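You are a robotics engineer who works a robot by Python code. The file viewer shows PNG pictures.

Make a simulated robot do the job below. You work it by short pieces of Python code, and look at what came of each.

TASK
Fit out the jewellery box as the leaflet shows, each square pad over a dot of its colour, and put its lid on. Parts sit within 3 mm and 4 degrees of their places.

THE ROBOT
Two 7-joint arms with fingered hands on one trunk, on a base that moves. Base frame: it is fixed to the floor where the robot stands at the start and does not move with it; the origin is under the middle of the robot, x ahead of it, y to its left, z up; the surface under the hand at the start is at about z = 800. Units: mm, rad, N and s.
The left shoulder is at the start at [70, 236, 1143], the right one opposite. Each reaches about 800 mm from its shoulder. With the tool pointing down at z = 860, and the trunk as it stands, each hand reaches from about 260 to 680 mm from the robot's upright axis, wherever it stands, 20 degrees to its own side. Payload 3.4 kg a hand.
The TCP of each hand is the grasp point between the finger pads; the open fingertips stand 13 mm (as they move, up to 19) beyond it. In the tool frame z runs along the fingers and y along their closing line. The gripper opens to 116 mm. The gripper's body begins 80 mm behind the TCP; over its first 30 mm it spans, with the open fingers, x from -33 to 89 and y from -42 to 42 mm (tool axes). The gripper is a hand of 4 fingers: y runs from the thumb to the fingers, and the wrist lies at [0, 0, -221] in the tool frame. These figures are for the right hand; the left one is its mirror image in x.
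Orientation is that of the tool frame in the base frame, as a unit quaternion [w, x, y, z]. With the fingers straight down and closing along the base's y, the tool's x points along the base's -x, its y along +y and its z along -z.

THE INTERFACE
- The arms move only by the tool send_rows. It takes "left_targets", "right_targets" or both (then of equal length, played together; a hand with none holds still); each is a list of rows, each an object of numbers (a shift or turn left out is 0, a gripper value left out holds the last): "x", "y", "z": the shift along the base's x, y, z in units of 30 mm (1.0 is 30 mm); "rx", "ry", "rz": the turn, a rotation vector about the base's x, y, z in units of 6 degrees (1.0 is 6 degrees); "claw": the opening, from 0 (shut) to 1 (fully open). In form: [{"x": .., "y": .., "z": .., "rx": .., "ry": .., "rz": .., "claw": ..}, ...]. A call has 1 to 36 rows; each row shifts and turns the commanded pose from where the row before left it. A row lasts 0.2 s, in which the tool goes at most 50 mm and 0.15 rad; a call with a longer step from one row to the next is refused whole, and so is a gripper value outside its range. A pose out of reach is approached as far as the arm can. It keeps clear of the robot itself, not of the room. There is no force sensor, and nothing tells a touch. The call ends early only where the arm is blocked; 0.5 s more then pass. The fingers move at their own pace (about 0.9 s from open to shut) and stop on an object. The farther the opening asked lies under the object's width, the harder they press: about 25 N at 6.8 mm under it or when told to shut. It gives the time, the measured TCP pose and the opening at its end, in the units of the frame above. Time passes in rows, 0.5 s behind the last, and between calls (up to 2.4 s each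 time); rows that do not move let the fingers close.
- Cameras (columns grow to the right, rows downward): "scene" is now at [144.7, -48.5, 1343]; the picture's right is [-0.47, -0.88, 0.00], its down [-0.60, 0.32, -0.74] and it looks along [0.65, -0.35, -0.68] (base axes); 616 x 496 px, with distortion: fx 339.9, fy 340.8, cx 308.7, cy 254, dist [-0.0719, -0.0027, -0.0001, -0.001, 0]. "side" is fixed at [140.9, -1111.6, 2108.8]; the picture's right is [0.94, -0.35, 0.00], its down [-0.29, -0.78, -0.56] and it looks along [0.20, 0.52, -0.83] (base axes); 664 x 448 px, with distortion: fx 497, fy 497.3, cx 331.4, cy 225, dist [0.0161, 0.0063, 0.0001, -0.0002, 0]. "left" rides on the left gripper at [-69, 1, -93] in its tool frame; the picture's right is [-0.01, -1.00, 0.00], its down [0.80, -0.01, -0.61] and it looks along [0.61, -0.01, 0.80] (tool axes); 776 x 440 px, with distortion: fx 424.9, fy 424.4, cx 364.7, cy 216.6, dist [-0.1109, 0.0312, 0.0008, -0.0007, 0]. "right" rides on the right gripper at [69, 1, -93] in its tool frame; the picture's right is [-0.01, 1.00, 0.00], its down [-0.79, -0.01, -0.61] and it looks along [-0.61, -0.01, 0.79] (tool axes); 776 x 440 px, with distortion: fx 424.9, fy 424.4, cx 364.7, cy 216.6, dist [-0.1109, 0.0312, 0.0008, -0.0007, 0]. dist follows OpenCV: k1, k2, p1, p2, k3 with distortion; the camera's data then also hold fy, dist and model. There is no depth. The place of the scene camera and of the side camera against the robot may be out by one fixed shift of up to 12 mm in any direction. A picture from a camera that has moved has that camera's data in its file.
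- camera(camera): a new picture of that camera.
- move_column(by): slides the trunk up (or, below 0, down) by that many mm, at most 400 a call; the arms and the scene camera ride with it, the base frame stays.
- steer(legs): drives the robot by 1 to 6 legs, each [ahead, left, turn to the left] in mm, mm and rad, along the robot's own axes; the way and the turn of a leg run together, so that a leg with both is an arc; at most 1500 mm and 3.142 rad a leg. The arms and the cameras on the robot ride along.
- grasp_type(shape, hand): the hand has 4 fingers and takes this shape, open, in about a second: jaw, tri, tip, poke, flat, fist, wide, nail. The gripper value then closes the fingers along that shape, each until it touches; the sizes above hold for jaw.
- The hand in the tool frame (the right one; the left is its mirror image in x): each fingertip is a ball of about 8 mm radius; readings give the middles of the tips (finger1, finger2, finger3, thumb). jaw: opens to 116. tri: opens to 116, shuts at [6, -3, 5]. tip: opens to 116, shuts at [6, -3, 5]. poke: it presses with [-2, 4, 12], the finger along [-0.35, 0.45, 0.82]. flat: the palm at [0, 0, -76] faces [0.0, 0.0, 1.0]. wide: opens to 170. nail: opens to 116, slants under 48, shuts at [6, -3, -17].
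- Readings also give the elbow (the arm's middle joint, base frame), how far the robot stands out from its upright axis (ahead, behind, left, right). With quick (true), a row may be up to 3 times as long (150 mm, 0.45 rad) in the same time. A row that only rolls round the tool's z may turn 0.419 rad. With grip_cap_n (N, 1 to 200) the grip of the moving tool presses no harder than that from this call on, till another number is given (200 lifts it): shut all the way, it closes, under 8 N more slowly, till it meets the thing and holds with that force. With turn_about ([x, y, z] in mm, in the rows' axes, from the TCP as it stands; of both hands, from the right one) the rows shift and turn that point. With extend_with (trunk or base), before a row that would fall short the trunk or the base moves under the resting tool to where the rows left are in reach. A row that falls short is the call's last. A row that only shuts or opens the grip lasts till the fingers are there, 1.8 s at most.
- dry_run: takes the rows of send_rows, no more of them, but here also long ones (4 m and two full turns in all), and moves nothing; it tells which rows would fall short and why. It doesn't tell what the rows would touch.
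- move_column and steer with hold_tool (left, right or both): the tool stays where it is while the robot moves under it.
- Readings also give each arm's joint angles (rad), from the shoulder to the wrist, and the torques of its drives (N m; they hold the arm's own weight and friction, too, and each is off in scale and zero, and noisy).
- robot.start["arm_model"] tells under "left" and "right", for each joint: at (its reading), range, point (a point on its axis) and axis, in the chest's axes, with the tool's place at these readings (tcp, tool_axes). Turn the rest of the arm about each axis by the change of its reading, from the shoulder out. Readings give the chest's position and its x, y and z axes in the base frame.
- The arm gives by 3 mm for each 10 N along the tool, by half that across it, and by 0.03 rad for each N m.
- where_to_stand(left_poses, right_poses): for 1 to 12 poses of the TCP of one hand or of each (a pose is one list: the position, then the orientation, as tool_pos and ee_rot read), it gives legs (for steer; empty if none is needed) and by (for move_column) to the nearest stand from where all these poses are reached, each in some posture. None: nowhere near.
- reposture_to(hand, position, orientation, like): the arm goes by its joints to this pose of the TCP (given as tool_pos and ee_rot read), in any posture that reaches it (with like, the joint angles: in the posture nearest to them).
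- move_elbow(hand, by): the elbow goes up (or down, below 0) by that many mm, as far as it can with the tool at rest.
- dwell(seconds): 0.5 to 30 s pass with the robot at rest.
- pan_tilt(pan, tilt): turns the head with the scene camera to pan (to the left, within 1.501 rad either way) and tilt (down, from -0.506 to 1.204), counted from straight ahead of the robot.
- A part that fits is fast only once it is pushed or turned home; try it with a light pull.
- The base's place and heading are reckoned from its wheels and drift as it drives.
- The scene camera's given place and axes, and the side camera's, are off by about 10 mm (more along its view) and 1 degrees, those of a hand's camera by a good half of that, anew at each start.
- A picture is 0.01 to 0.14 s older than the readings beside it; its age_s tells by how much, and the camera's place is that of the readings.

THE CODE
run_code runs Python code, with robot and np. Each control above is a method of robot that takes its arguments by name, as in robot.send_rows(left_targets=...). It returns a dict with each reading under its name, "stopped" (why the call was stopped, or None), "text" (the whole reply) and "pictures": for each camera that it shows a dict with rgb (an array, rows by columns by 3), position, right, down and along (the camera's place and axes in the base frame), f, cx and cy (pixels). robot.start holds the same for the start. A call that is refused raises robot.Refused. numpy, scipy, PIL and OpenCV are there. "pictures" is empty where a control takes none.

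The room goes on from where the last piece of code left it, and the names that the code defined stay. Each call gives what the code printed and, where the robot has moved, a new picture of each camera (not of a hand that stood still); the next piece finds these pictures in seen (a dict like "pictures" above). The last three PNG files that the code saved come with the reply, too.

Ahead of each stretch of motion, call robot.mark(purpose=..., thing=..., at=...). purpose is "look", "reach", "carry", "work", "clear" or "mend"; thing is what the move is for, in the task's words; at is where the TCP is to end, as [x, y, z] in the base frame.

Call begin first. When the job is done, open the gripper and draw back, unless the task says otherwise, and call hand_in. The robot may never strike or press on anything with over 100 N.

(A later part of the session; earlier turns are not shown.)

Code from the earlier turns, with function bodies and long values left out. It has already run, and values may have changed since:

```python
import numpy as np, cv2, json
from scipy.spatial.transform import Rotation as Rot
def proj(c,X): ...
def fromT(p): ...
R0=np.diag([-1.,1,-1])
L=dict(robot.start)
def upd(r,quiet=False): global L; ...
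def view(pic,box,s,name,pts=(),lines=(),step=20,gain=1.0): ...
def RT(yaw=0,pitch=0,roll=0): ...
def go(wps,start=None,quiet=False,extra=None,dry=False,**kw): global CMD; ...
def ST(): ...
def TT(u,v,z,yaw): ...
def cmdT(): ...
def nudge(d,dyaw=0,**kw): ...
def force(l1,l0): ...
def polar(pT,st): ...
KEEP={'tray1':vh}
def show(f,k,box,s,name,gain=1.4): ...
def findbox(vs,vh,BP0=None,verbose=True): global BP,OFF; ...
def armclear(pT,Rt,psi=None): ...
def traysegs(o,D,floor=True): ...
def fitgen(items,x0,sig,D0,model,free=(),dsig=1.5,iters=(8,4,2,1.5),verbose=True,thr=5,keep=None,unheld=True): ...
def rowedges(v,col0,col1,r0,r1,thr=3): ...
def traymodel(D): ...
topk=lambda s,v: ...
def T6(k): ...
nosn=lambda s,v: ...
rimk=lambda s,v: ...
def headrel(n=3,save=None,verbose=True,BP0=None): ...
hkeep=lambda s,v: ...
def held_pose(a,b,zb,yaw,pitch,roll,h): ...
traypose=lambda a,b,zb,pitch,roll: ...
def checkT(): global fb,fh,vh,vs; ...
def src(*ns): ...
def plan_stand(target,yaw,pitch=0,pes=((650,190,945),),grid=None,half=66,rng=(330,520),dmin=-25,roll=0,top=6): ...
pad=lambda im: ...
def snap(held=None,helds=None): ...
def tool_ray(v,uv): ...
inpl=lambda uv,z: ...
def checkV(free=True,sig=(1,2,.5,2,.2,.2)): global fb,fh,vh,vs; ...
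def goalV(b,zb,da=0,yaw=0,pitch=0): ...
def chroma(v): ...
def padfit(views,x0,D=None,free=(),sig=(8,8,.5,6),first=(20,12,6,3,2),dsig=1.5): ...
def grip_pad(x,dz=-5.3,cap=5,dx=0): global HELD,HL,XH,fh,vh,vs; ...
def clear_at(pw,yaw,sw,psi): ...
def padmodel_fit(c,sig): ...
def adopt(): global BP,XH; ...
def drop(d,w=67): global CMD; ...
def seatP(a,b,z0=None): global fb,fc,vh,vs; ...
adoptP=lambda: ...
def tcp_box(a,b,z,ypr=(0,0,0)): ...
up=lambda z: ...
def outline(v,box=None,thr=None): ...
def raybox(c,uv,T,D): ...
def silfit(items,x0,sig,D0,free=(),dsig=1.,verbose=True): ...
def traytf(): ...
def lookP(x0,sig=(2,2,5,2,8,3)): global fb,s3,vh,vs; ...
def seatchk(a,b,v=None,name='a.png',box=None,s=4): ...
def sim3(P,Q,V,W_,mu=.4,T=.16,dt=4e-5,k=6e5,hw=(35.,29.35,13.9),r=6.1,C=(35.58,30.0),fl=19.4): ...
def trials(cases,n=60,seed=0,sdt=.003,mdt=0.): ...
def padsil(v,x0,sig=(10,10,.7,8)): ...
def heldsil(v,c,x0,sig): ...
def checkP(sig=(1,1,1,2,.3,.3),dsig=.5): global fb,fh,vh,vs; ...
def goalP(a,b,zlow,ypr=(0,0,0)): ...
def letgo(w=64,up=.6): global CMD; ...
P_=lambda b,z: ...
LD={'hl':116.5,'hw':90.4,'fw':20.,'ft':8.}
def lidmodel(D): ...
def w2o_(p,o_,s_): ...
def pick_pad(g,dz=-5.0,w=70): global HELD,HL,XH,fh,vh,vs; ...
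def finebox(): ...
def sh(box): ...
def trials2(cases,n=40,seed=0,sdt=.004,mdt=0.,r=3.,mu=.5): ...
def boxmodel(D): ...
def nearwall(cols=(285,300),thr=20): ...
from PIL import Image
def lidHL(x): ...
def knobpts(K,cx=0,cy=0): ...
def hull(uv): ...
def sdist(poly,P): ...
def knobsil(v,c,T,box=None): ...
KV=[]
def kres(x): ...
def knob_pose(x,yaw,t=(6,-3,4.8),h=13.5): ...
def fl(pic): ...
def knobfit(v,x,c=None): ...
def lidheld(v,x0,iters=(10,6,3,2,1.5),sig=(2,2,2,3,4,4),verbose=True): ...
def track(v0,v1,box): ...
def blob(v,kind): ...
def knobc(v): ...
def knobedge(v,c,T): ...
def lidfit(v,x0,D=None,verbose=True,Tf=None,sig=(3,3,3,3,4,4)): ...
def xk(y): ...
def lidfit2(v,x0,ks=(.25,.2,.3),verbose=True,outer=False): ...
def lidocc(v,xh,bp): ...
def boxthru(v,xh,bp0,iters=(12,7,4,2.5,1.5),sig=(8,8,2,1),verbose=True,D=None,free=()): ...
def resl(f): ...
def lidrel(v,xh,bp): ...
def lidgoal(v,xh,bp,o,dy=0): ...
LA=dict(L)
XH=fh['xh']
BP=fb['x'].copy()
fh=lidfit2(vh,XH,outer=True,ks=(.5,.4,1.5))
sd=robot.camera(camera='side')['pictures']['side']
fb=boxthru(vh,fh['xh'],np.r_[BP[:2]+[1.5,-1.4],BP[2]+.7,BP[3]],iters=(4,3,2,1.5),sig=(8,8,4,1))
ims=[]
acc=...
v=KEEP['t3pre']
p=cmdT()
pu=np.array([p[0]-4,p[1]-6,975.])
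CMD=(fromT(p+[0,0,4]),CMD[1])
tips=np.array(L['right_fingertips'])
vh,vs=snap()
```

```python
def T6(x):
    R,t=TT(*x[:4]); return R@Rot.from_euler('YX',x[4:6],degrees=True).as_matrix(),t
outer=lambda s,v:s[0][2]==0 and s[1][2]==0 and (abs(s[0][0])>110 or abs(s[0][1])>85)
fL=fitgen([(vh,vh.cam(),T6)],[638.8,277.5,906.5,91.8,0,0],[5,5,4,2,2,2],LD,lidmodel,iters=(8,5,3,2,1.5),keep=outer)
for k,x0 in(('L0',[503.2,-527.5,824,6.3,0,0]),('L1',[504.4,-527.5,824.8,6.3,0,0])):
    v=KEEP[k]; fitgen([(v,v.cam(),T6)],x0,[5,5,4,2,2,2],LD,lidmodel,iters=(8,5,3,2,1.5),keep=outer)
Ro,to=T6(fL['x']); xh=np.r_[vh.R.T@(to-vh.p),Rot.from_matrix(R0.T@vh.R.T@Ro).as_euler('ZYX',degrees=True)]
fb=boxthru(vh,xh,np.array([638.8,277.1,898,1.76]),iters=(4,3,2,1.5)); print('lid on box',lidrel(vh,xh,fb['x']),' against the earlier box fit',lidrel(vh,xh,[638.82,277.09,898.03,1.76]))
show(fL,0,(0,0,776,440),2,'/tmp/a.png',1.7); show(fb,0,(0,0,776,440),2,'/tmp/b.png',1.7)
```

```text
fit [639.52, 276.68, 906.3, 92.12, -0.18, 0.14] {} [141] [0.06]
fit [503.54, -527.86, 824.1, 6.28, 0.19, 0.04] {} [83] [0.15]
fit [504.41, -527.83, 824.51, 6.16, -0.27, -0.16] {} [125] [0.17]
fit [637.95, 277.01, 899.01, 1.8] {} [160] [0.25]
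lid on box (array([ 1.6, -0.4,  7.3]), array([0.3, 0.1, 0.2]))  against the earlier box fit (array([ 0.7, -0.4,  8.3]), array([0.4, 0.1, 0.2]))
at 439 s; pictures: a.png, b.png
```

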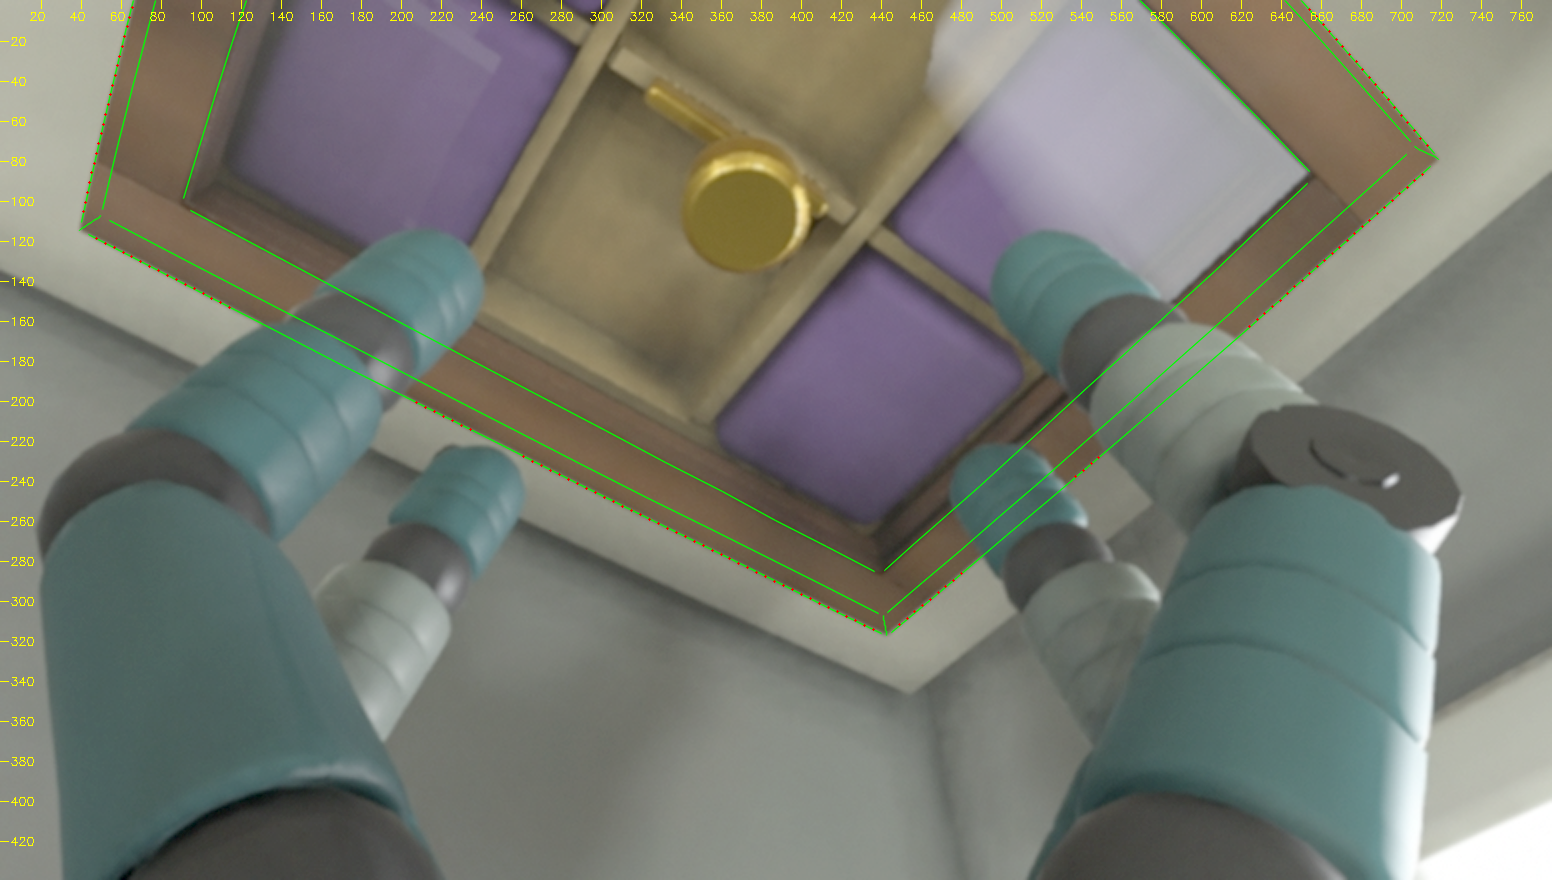

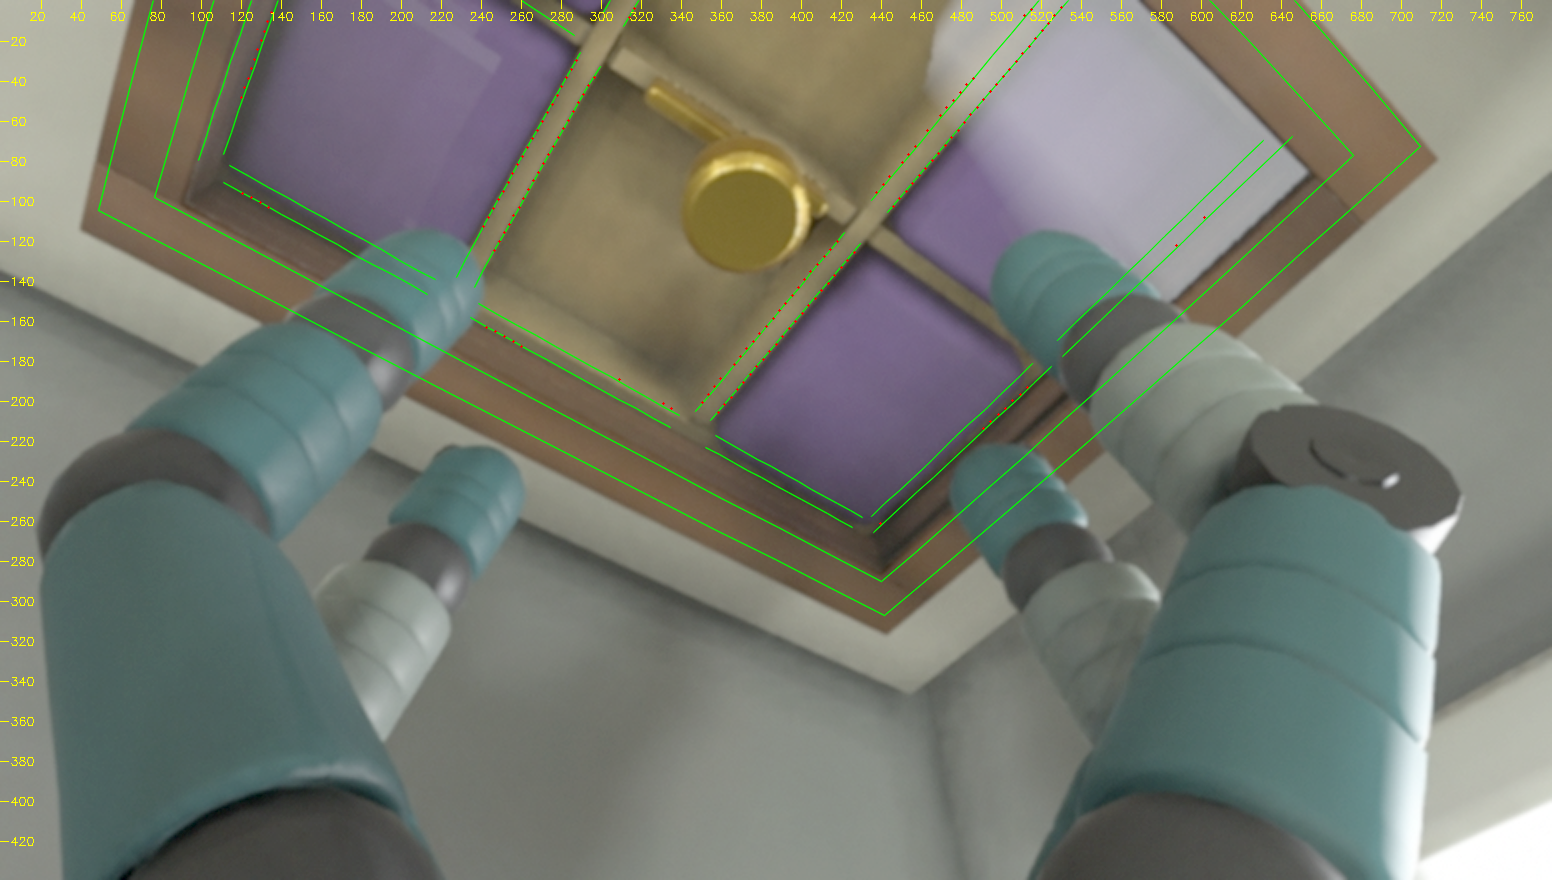

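```python
pe=np.array([632,105,980.]); Re=RT(20); p=cmdT()
cl=[armclear(p+(pe-p)*t,RT(36.7+(20-36.7)*t),psi)[1] for t in np.linspace(0,1,7) for psi in(0,-10)]
m={k:min(c[k] for c in cl) for k in cl[0]}; print(m,polar(pe,ST()))
go([(pe,Re,36)],dry=True)
assert m['leaf']>=40 and m['shelf']>=30 and m['wall']>=40
robot.mark(purpose='clear',thing='lid',at=[float(q) for q in fromT(pe)])
go([(pe,Re,36)],claw=1.,claw_at=(0,.8))
vh,vs=snap()
view(vs.pic,(200,150,380,290),7,'/tmp/a.png',gain=1.5)
view(robot.camera(camera='side')['pictures']['side'],(250,40,450,230),6,'/tmp/b.png',gain=1.5);
```

```text
{'leaf': 74, 'wall': 138, 'shelf': 31} (369, -28)
7 every row is in reach
t 441.0 right T [633.6 104.2 980.3] ypr [20.5  0.3 -0.2] w 115.8 elbowT [ 562.4 -190.6 1220.1] q [1.129, 1.56, -1.194, 1.974, 1.543, -1.517, -0.497] base [67.1, -36.0, 0.659] chest z 1222.5
  err [ 1.6 -0.8  0.3] tips [[18.4, 65.5, 4.8], [-19.2, 66.4, 5.3], [-18.7, -65.3, 5.4], [18.5, -65.8, 4.6]]
at 441 s; pictures: scene, right, side, a.png, b.png
```

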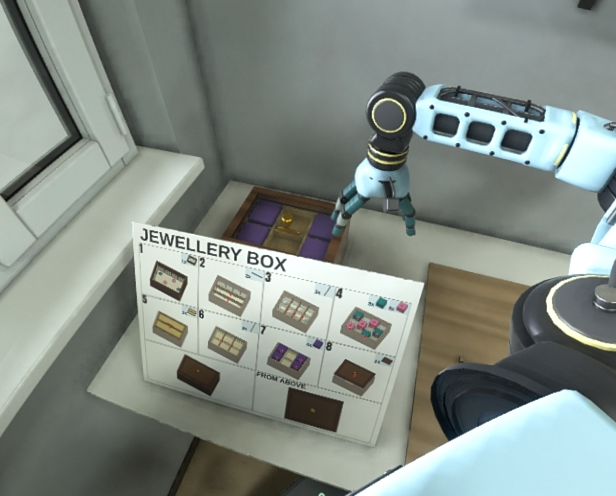

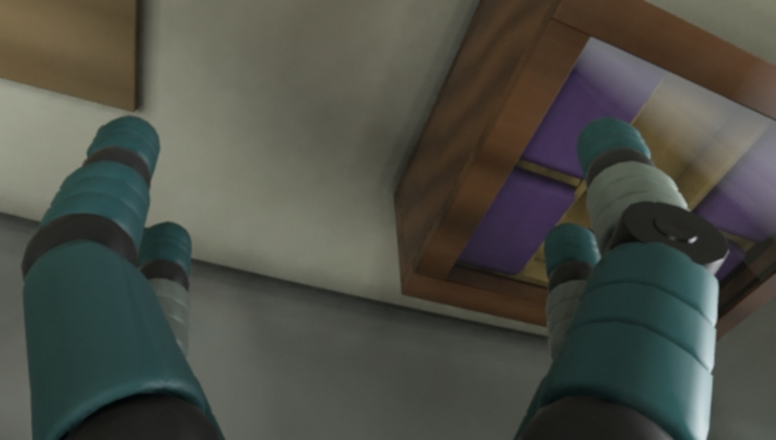

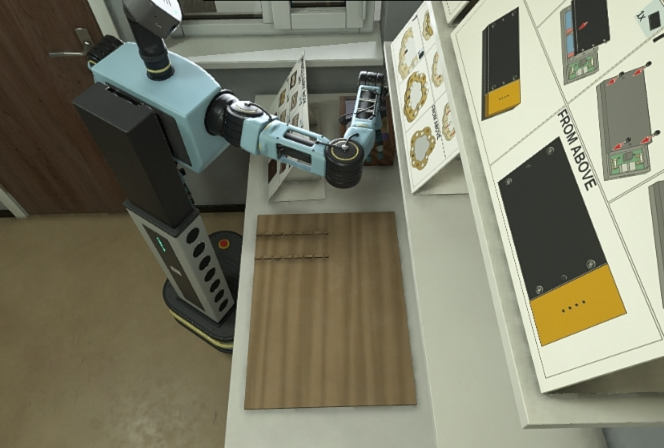

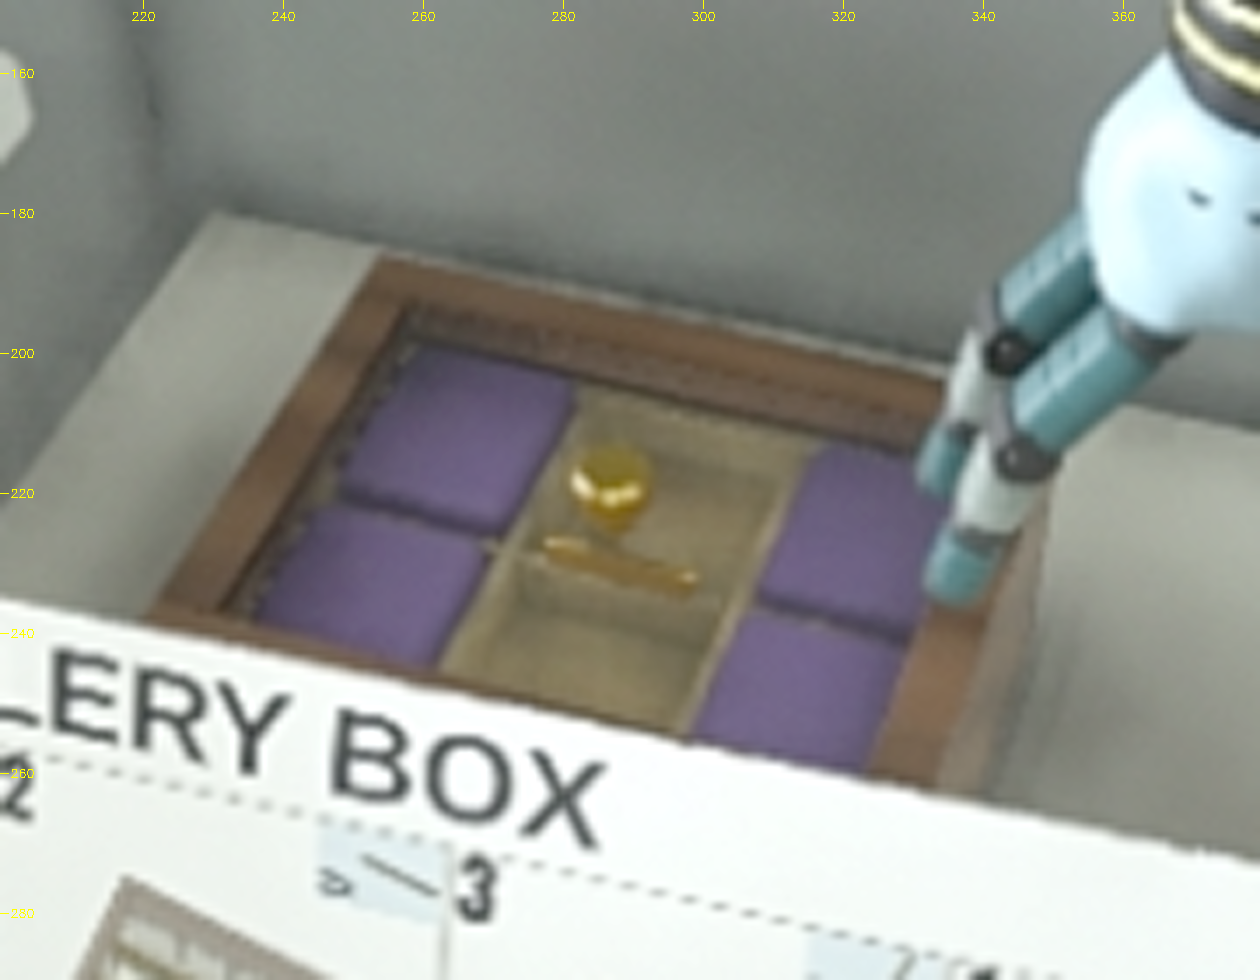

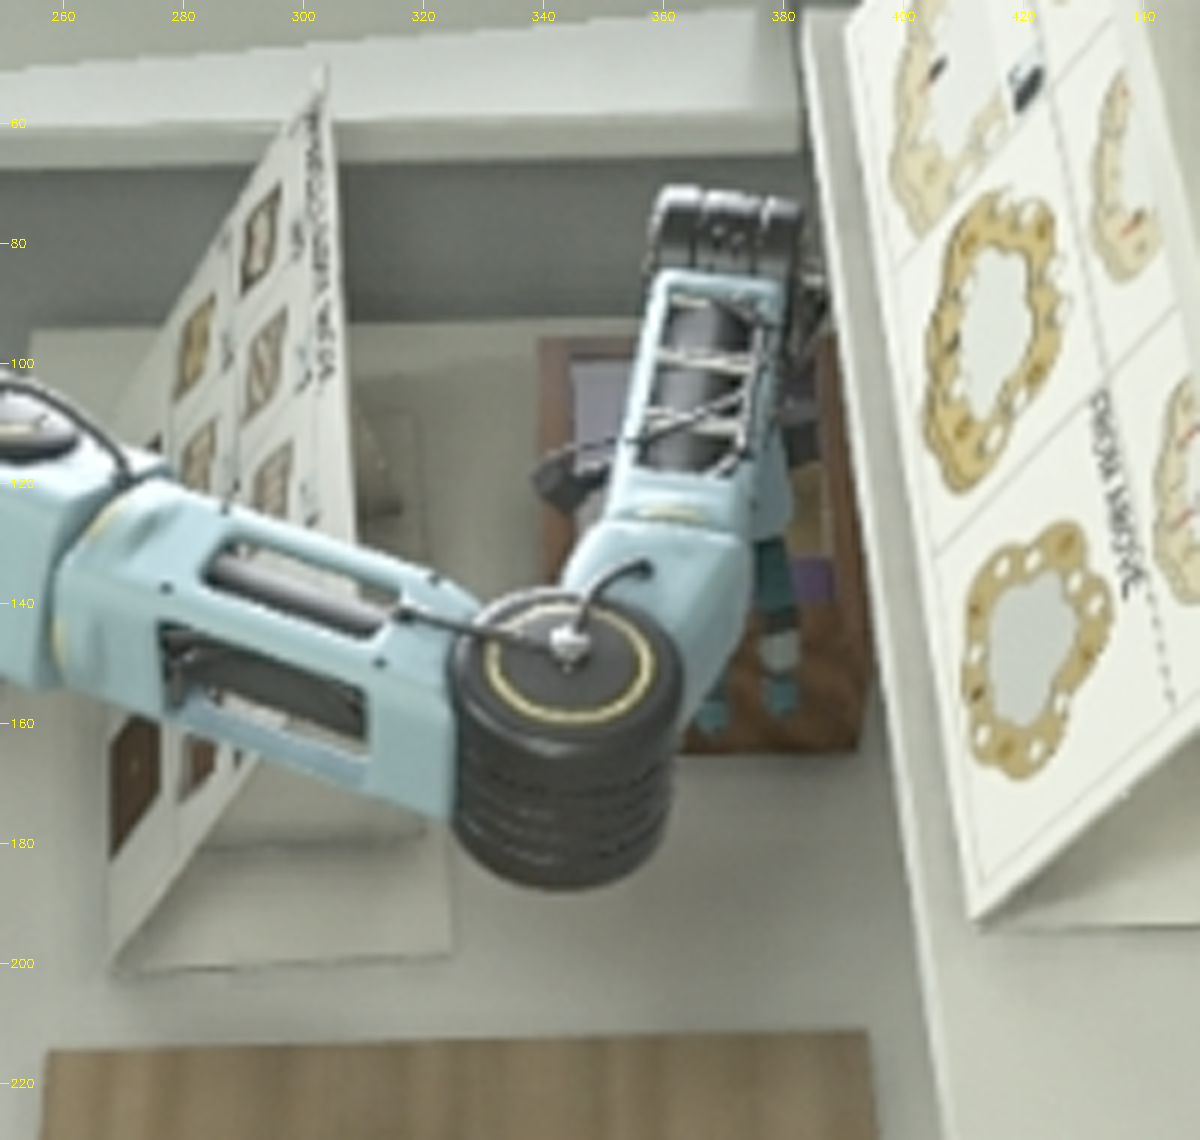

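```python
view(vh.pic,(380,0,620,320),4,'/tmp/a.png',gain=2.0); print(L['left_grip_width'],L['right_grip_width'])
```

```text
115.9 115.8
at 441 s; pictures: a.png
```

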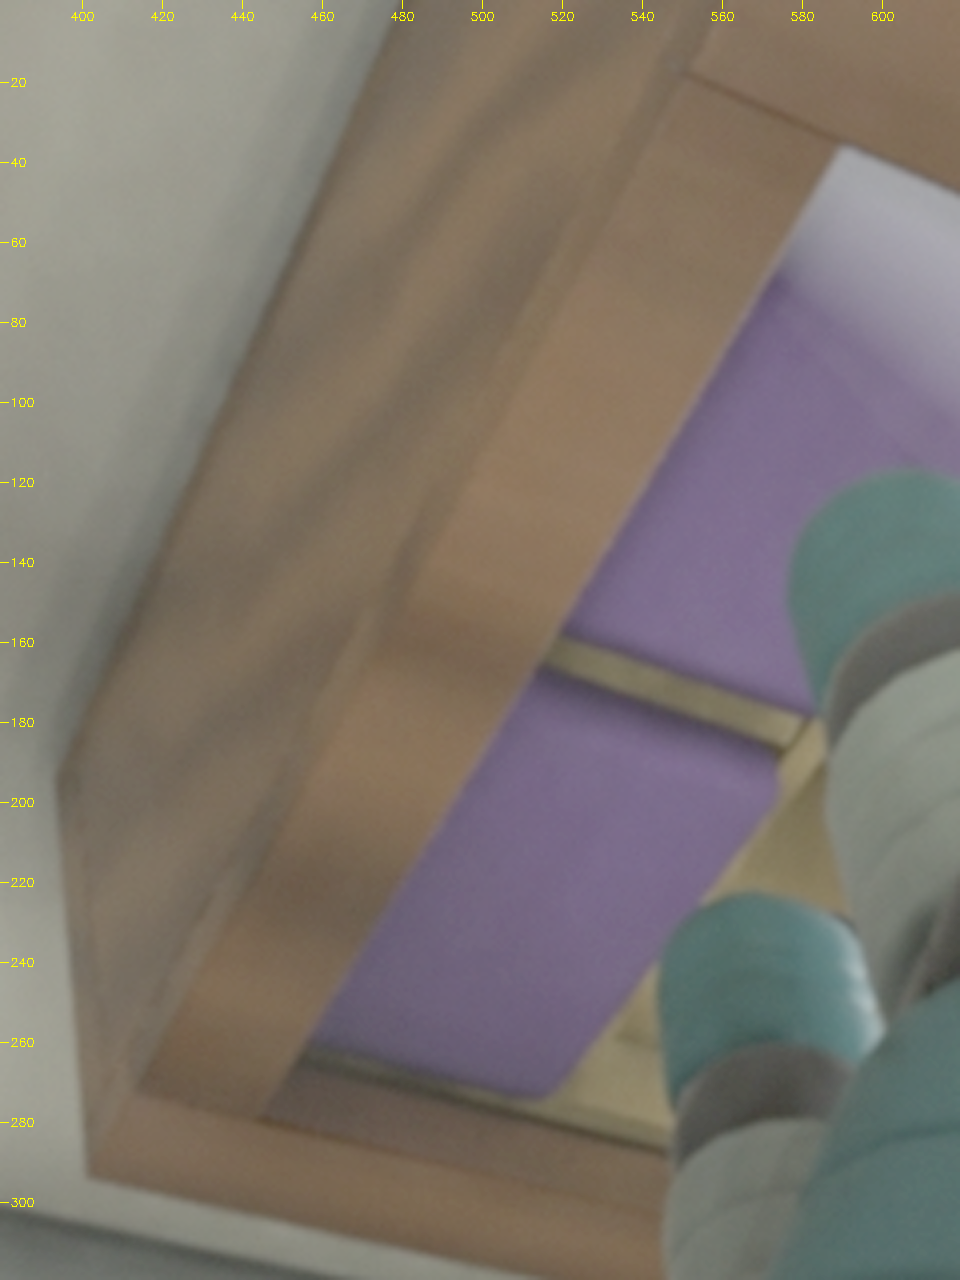

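Request:
hand_in()

```text
Handed in.
```

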